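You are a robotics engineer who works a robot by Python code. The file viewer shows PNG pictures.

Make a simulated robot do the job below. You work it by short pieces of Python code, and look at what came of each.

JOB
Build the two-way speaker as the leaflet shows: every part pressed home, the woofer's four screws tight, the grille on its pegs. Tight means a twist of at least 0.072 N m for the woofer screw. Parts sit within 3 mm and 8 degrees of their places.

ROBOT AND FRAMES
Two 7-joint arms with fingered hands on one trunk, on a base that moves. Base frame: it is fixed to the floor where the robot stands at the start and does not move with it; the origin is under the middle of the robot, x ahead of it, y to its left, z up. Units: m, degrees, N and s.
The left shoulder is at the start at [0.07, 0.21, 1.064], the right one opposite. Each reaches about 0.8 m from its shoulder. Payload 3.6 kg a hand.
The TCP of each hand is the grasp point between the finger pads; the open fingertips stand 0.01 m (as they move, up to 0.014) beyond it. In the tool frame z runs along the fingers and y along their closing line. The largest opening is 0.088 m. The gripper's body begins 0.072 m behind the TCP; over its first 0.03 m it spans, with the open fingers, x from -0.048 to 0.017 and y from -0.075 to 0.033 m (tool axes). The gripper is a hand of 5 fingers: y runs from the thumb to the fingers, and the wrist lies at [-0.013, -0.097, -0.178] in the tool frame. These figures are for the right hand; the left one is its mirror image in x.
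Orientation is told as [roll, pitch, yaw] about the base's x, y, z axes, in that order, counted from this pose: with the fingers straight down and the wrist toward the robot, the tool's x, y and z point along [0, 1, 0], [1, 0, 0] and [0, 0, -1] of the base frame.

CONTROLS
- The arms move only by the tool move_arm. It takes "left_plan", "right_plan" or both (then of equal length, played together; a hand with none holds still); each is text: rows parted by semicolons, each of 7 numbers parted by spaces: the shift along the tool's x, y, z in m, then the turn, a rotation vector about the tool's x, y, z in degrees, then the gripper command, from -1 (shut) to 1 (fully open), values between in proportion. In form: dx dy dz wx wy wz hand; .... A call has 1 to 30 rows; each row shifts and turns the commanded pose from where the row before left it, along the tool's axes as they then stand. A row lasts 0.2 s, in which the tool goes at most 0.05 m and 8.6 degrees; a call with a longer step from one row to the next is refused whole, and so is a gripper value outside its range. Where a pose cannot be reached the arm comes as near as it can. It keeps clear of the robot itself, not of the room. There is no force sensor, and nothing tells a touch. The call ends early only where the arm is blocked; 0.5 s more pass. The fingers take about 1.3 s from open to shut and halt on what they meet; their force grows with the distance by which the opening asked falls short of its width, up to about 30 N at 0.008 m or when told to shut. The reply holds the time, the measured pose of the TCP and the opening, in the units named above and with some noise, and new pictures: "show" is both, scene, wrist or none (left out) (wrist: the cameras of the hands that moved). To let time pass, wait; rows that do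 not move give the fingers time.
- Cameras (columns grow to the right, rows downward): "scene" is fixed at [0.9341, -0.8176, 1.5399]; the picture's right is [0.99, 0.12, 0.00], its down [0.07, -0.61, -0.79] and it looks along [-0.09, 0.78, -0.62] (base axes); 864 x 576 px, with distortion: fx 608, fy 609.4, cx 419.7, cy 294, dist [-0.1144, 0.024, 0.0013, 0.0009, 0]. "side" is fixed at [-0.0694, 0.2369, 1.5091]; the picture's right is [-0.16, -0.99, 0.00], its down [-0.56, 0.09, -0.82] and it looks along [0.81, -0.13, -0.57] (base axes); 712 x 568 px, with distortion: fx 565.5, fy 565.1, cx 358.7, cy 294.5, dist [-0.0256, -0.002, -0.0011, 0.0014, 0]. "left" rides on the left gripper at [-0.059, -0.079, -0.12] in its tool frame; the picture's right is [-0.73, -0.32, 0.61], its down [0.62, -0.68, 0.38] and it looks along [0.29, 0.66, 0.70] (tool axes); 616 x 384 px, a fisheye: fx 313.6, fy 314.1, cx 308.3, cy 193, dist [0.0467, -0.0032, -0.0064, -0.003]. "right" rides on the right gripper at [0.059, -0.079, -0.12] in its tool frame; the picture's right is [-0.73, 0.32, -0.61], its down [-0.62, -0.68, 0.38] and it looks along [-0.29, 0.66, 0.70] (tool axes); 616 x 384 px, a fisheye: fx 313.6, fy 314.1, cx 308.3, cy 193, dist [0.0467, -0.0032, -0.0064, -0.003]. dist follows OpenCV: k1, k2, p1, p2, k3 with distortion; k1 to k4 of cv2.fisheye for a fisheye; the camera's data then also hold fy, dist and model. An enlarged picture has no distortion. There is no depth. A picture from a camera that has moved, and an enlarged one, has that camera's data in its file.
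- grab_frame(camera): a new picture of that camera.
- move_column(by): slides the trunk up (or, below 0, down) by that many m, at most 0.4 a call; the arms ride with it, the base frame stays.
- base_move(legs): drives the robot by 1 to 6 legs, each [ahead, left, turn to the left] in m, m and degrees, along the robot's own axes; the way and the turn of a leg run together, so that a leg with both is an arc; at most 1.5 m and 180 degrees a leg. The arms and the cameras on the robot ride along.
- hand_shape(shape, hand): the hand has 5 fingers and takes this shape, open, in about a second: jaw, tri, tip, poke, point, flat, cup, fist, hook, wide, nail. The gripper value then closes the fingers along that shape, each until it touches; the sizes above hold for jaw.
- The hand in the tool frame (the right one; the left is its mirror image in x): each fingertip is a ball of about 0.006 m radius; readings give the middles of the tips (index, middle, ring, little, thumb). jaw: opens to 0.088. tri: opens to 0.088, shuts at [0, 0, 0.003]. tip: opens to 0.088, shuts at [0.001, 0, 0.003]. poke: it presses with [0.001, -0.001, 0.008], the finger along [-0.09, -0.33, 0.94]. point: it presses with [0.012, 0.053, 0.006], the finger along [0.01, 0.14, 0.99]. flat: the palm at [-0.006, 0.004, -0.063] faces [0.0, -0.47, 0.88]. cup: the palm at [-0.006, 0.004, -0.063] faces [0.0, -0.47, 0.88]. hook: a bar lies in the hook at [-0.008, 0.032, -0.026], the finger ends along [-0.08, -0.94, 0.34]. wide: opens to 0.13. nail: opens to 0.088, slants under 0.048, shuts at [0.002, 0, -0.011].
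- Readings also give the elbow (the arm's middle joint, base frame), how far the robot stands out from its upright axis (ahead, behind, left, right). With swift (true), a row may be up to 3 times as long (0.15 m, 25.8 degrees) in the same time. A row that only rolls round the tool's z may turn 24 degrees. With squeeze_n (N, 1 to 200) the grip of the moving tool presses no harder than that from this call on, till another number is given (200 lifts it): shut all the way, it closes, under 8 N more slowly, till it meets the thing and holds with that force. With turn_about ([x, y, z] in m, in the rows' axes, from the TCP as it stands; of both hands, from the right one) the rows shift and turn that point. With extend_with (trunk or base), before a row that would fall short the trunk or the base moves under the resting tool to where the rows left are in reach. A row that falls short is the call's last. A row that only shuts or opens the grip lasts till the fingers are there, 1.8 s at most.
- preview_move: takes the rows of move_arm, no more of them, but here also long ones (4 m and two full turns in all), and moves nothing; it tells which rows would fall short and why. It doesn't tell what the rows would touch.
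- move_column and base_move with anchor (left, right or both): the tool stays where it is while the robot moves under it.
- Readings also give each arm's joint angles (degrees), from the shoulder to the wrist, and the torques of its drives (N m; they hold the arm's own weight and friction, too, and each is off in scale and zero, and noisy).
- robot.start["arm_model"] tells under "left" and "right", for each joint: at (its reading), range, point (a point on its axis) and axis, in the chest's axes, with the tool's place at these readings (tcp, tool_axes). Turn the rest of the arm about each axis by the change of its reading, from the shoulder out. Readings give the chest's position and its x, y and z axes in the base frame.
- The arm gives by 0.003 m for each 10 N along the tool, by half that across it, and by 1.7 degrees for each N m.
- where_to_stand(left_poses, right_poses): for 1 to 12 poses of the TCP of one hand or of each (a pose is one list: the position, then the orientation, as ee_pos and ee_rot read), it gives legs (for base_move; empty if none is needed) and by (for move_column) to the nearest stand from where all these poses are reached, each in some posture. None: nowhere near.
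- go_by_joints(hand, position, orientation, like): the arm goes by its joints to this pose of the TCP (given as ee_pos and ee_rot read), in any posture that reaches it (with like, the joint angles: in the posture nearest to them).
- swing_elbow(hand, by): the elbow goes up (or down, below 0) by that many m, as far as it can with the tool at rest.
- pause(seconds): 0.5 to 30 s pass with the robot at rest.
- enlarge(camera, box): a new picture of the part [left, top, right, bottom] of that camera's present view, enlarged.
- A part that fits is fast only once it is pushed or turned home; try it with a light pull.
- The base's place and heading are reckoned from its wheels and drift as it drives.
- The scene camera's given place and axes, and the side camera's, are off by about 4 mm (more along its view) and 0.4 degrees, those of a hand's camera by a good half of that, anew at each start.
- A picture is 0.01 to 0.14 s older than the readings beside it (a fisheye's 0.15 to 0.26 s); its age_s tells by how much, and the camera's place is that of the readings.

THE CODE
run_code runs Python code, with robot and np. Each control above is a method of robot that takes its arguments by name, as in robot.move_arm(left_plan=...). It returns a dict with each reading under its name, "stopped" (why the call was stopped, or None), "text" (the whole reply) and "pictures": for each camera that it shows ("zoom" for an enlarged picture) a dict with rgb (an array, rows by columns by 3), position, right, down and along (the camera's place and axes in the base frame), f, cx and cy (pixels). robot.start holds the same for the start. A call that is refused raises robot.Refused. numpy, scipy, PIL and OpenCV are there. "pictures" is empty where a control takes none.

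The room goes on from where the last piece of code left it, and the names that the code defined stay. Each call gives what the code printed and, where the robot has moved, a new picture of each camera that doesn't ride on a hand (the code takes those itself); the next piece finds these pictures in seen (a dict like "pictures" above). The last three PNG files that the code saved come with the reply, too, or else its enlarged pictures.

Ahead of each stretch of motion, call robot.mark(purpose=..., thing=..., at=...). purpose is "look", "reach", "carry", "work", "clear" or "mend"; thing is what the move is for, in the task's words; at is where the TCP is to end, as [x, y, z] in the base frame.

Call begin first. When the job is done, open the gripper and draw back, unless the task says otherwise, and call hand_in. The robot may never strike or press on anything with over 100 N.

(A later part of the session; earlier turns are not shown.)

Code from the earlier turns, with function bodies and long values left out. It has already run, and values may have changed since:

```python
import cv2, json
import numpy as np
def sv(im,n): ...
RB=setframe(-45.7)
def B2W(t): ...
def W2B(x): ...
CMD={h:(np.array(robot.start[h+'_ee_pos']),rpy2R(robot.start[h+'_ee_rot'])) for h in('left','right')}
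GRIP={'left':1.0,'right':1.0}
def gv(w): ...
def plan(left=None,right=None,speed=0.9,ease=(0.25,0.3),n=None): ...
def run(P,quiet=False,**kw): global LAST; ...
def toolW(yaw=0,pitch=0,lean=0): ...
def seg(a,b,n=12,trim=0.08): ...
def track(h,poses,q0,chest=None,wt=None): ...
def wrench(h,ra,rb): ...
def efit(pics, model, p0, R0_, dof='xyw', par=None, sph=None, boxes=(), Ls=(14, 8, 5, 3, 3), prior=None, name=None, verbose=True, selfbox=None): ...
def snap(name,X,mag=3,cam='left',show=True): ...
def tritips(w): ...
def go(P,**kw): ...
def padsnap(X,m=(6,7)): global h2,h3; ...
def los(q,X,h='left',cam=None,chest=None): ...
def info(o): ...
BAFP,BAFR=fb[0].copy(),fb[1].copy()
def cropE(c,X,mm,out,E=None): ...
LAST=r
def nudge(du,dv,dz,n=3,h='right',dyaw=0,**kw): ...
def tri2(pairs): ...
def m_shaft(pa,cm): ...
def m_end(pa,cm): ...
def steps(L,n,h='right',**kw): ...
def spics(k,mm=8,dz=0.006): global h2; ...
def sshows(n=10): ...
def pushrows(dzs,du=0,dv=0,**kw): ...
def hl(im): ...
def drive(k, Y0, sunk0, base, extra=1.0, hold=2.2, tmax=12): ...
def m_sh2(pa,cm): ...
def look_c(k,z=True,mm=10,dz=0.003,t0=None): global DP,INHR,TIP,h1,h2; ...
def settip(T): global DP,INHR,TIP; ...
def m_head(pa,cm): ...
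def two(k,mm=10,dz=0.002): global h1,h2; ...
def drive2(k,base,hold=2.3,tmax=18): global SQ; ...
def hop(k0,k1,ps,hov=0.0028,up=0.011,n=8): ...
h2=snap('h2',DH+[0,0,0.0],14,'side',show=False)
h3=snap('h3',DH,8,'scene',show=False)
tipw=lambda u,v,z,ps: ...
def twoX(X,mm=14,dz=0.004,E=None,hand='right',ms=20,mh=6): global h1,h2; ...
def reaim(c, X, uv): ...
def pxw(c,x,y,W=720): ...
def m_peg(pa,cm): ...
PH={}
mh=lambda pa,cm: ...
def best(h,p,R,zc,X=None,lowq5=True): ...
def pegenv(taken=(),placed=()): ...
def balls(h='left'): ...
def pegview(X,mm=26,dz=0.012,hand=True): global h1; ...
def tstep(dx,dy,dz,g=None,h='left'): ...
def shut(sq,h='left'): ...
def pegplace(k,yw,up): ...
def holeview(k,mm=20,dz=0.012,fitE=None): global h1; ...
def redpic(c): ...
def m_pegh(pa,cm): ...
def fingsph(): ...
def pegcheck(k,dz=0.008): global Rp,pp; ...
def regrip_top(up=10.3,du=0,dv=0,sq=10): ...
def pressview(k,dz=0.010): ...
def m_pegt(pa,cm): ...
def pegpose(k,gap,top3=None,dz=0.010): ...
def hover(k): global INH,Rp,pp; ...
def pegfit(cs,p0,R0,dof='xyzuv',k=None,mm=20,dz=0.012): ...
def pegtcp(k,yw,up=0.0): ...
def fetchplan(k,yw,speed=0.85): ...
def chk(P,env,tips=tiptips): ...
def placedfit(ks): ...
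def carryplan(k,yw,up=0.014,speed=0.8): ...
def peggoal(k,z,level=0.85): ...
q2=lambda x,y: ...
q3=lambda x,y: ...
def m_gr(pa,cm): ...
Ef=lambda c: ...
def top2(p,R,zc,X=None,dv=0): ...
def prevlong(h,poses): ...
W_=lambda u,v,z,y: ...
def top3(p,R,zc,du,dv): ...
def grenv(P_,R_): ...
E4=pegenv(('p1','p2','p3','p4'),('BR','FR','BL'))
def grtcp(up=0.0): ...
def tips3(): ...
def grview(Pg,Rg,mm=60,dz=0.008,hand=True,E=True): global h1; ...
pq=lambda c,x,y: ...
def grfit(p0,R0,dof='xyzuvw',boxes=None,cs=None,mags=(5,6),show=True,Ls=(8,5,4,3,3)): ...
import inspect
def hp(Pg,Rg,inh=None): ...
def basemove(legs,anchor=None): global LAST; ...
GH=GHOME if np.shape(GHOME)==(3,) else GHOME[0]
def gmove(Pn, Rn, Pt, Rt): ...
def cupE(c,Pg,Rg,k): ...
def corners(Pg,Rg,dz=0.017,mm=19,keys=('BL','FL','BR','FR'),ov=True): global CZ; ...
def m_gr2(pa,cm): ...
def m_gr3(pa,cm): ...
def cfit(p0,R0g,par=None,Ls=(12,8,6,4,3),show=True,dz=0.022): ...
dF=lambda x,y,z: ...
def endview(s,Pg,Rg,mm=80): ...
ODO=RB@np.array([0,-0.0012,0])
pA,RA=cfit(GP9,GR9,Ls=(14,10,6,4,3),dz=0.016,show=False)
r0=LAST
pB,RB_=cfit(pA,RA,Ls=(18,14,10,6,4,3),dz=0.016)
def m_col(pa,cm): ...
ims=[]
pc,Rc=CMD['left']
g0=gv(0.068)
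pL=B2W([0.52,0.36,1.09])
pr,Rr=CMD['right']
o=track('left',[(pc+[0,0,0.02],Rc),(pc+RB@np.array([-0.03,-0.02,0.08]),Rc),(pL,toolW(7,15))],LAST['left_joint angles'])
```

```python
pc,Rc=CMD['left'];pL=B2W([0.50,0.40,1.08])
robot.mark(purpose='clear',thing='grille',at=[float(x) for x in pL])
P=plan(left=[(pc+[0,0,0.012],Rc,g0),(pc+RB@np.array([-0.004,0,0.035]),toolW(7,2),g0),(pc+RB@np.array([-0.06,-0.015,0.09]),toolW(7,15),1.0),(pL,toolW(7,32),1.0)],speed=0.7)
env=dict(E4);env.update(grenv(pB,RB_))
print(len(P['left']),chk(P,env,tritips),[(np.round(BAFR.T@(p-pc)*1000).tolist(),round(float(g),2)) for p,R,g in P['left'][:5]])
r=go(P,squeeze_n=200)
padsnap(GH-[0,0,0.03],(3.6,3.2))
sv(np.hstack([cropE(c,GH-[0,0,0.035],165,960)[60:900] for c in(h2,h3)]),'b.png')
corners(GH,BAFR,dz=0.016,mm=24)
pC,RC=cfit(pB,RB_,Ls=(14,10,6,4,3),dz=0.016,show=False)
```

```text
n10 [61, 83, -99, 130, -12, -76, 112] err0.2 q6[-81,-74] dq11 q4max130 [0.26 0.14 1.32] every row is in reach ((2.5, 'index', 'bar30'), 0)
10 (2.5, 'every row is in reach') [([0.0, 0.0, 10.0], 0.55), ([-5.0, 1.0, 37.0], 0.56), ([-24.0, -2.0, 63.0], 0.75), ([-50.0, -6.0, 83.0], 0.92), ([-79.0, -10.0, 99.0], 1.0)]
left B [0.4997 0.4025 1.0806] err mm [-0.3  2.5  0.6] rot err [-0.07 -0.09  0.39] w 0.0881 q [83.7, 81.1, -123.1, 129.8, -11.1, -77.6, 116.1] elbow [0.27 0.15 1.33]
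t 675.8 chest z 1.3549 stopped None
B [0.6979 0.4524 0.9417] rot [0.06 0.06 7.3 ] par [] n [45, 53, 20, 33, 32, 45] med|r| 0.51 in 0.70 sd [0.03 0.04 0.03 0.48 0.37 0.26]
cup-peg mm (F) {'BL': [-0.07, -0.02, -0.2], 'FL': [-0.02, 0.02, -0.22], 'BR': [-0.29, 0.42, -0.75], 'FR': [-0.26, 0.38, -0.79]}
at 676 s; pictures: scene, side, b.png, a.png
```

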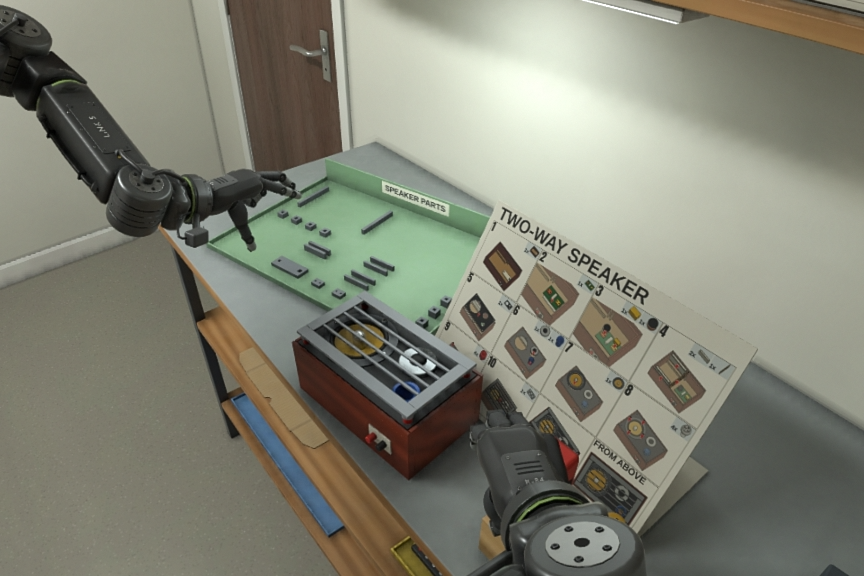

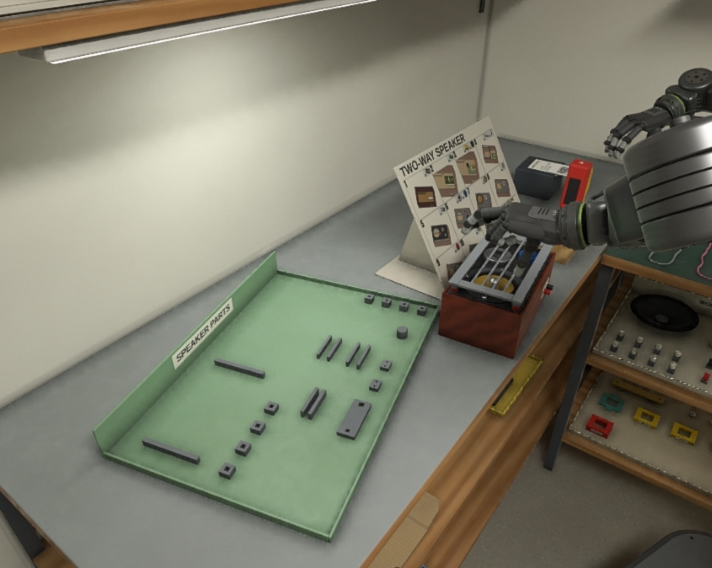

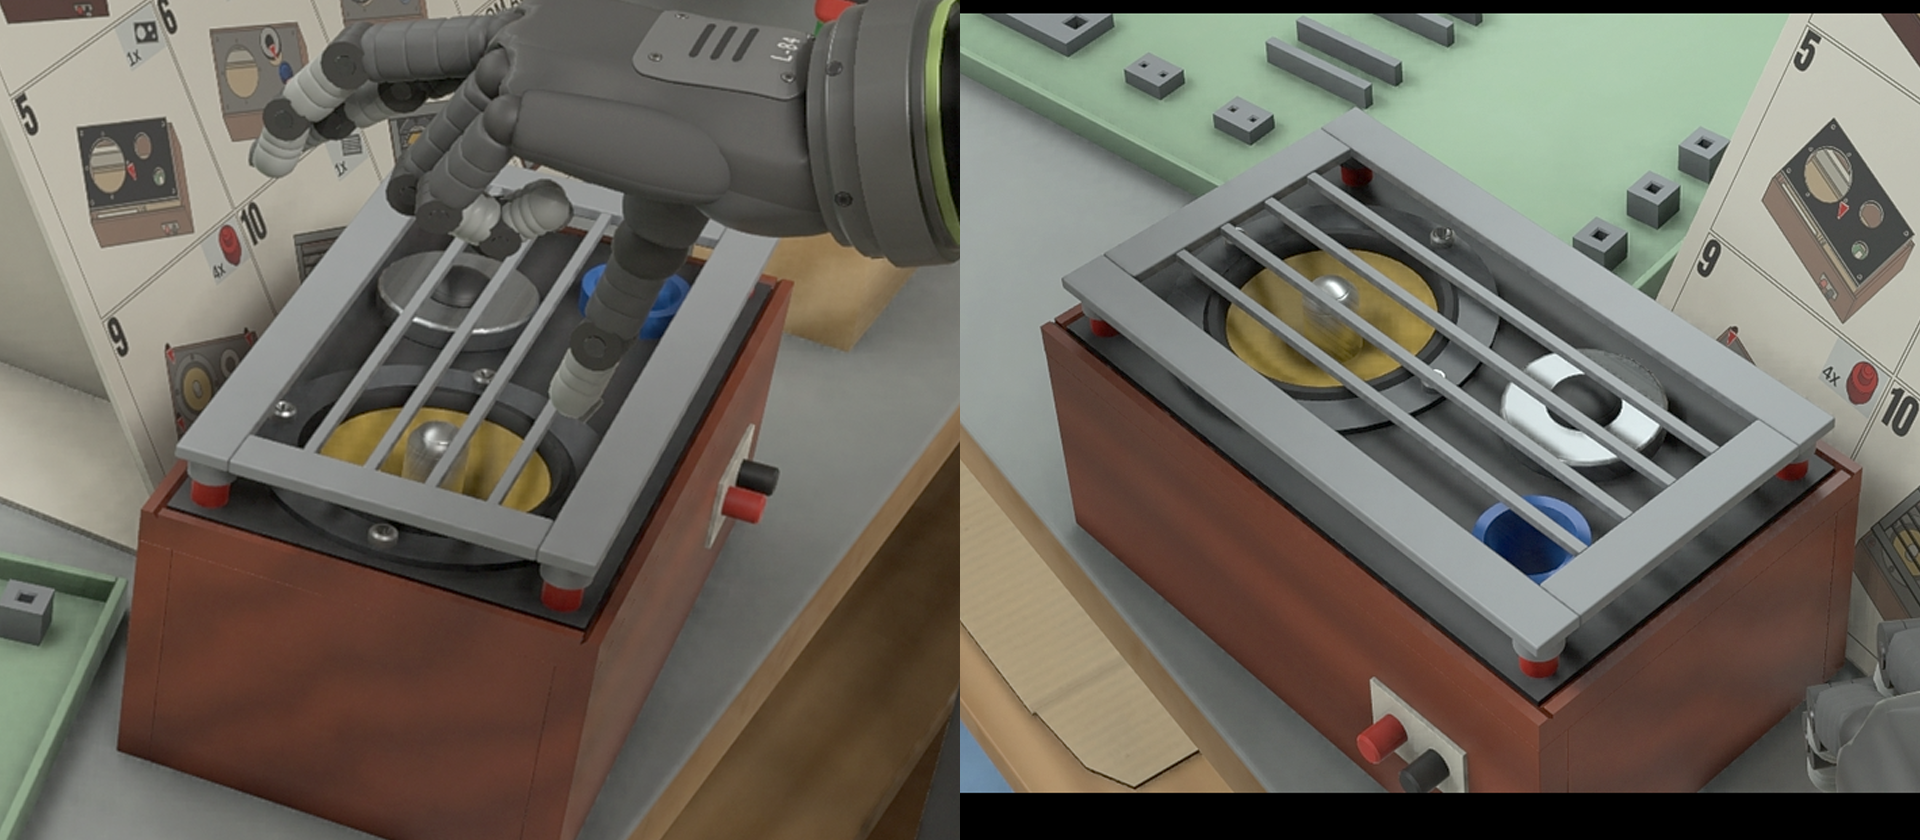

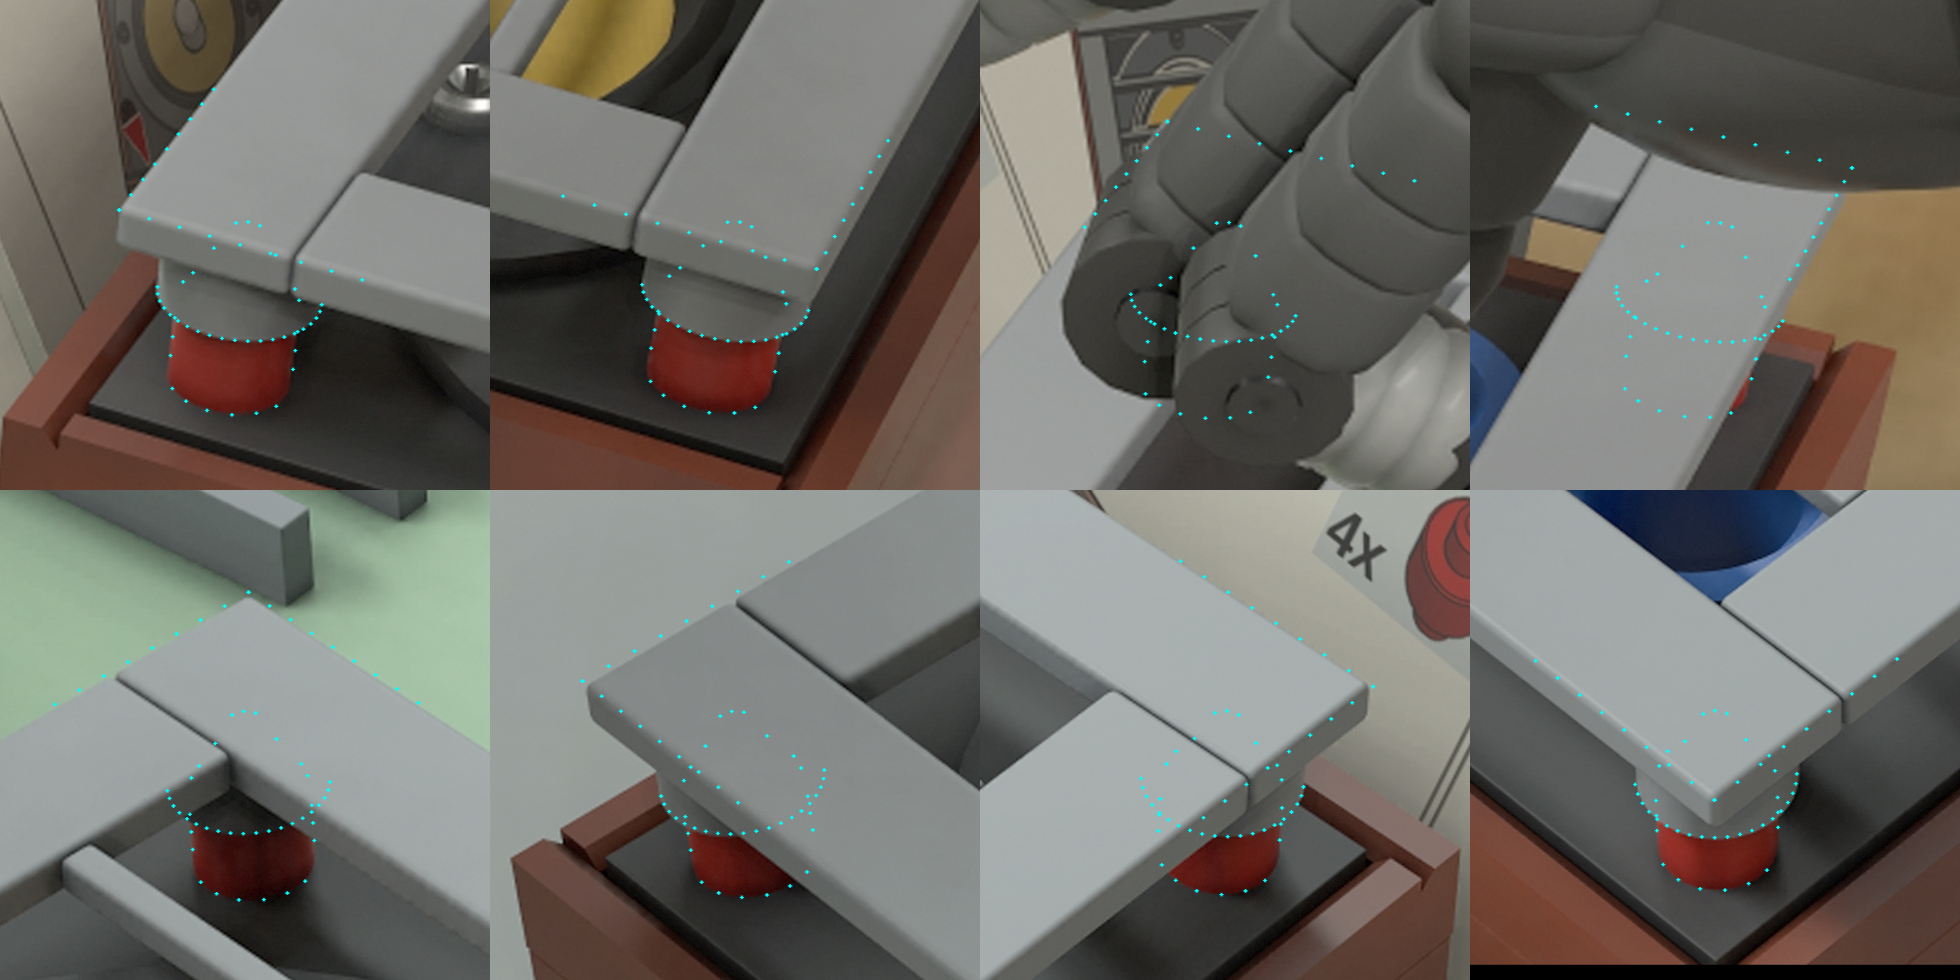

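```python
a=snap('z1',B2W([0.76,0.565,0.865]),7,'scene',show=False);b=snap('z2',B2W([1.03,0.57,0.87]),7,'scene',show=False);c=snap('z3',B2W([1.04,0.436,0.94]),5,'side',show=False)
d=robot.grab_frame(camera='right')['pictures']['right']['rgb']
f=lambda im:cv2.resize(im,(int(im.shape[1]*520/im.shape[0]),520))
top=np.hstack([f(a['rgb']),f(b['rgb'])]);bot=np.hstack([f(c['rgb']),f(d)]);W=max(top.shape[1],bot.shape[1])
sv(np.vstack([np.pad(x,((0,0),(0,W-x.shape[1]),(0,0))) for x in(top,bot)]),'a.png')
print(LAST['left_width'],LAST['right_width'])
```

```text
0.0881 0.0612
at 676 s; pictures: a.png
```

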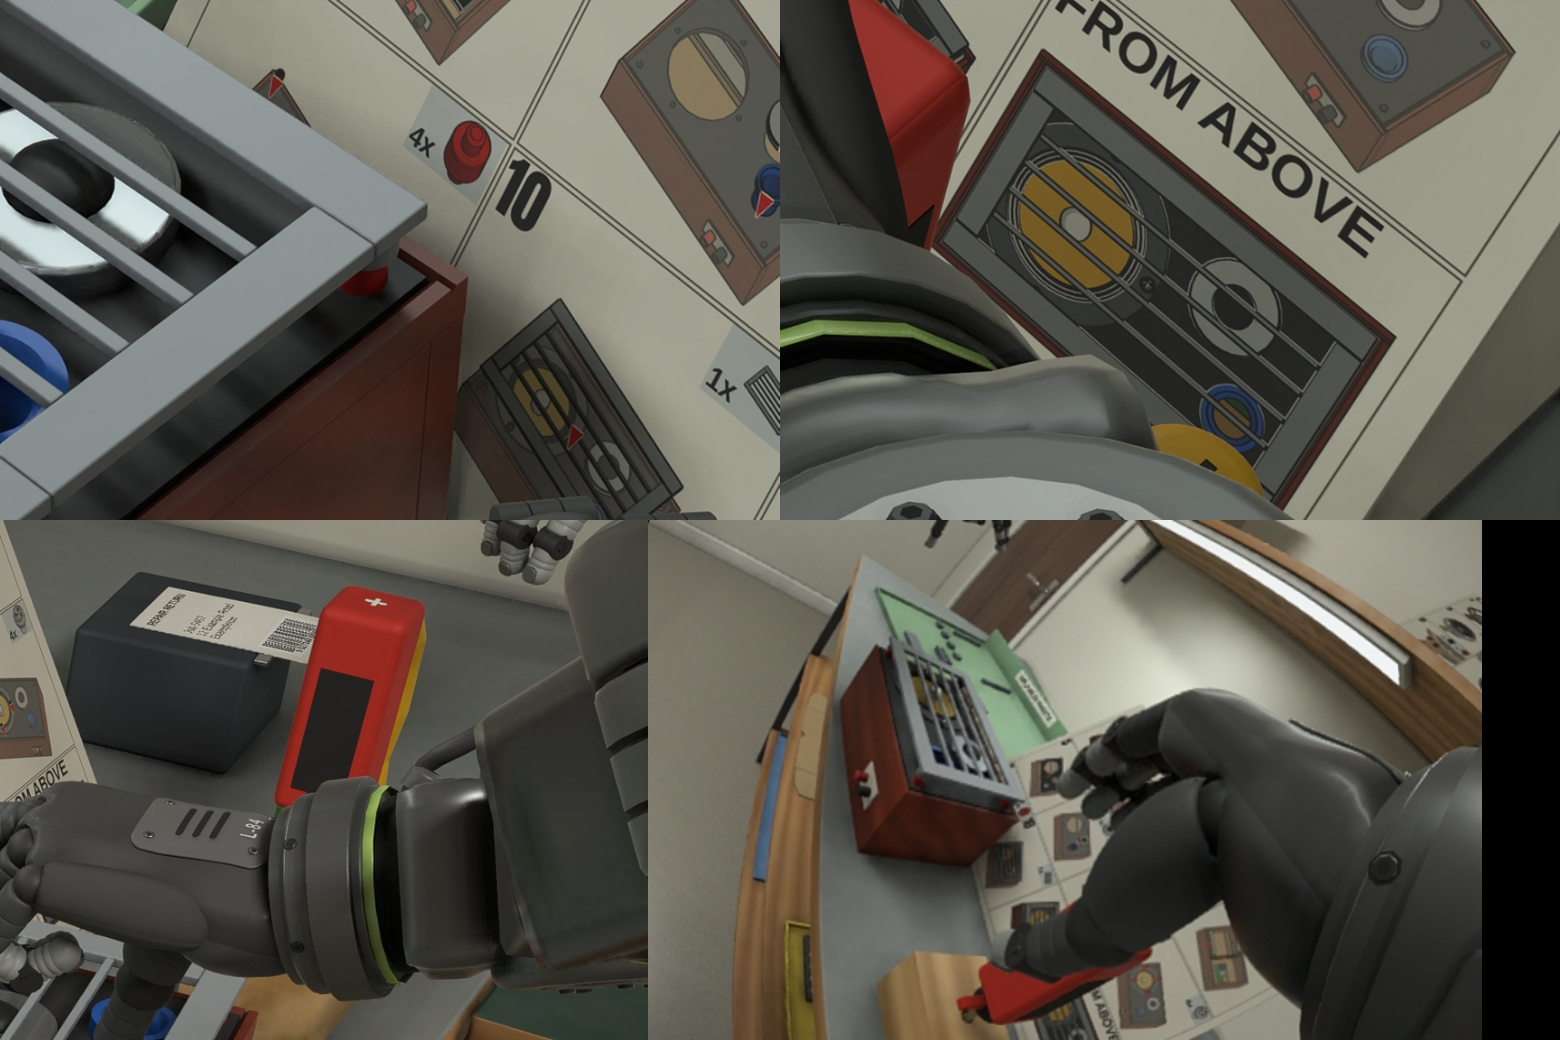

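Request:
hand_in()

```text
Handed in.
```

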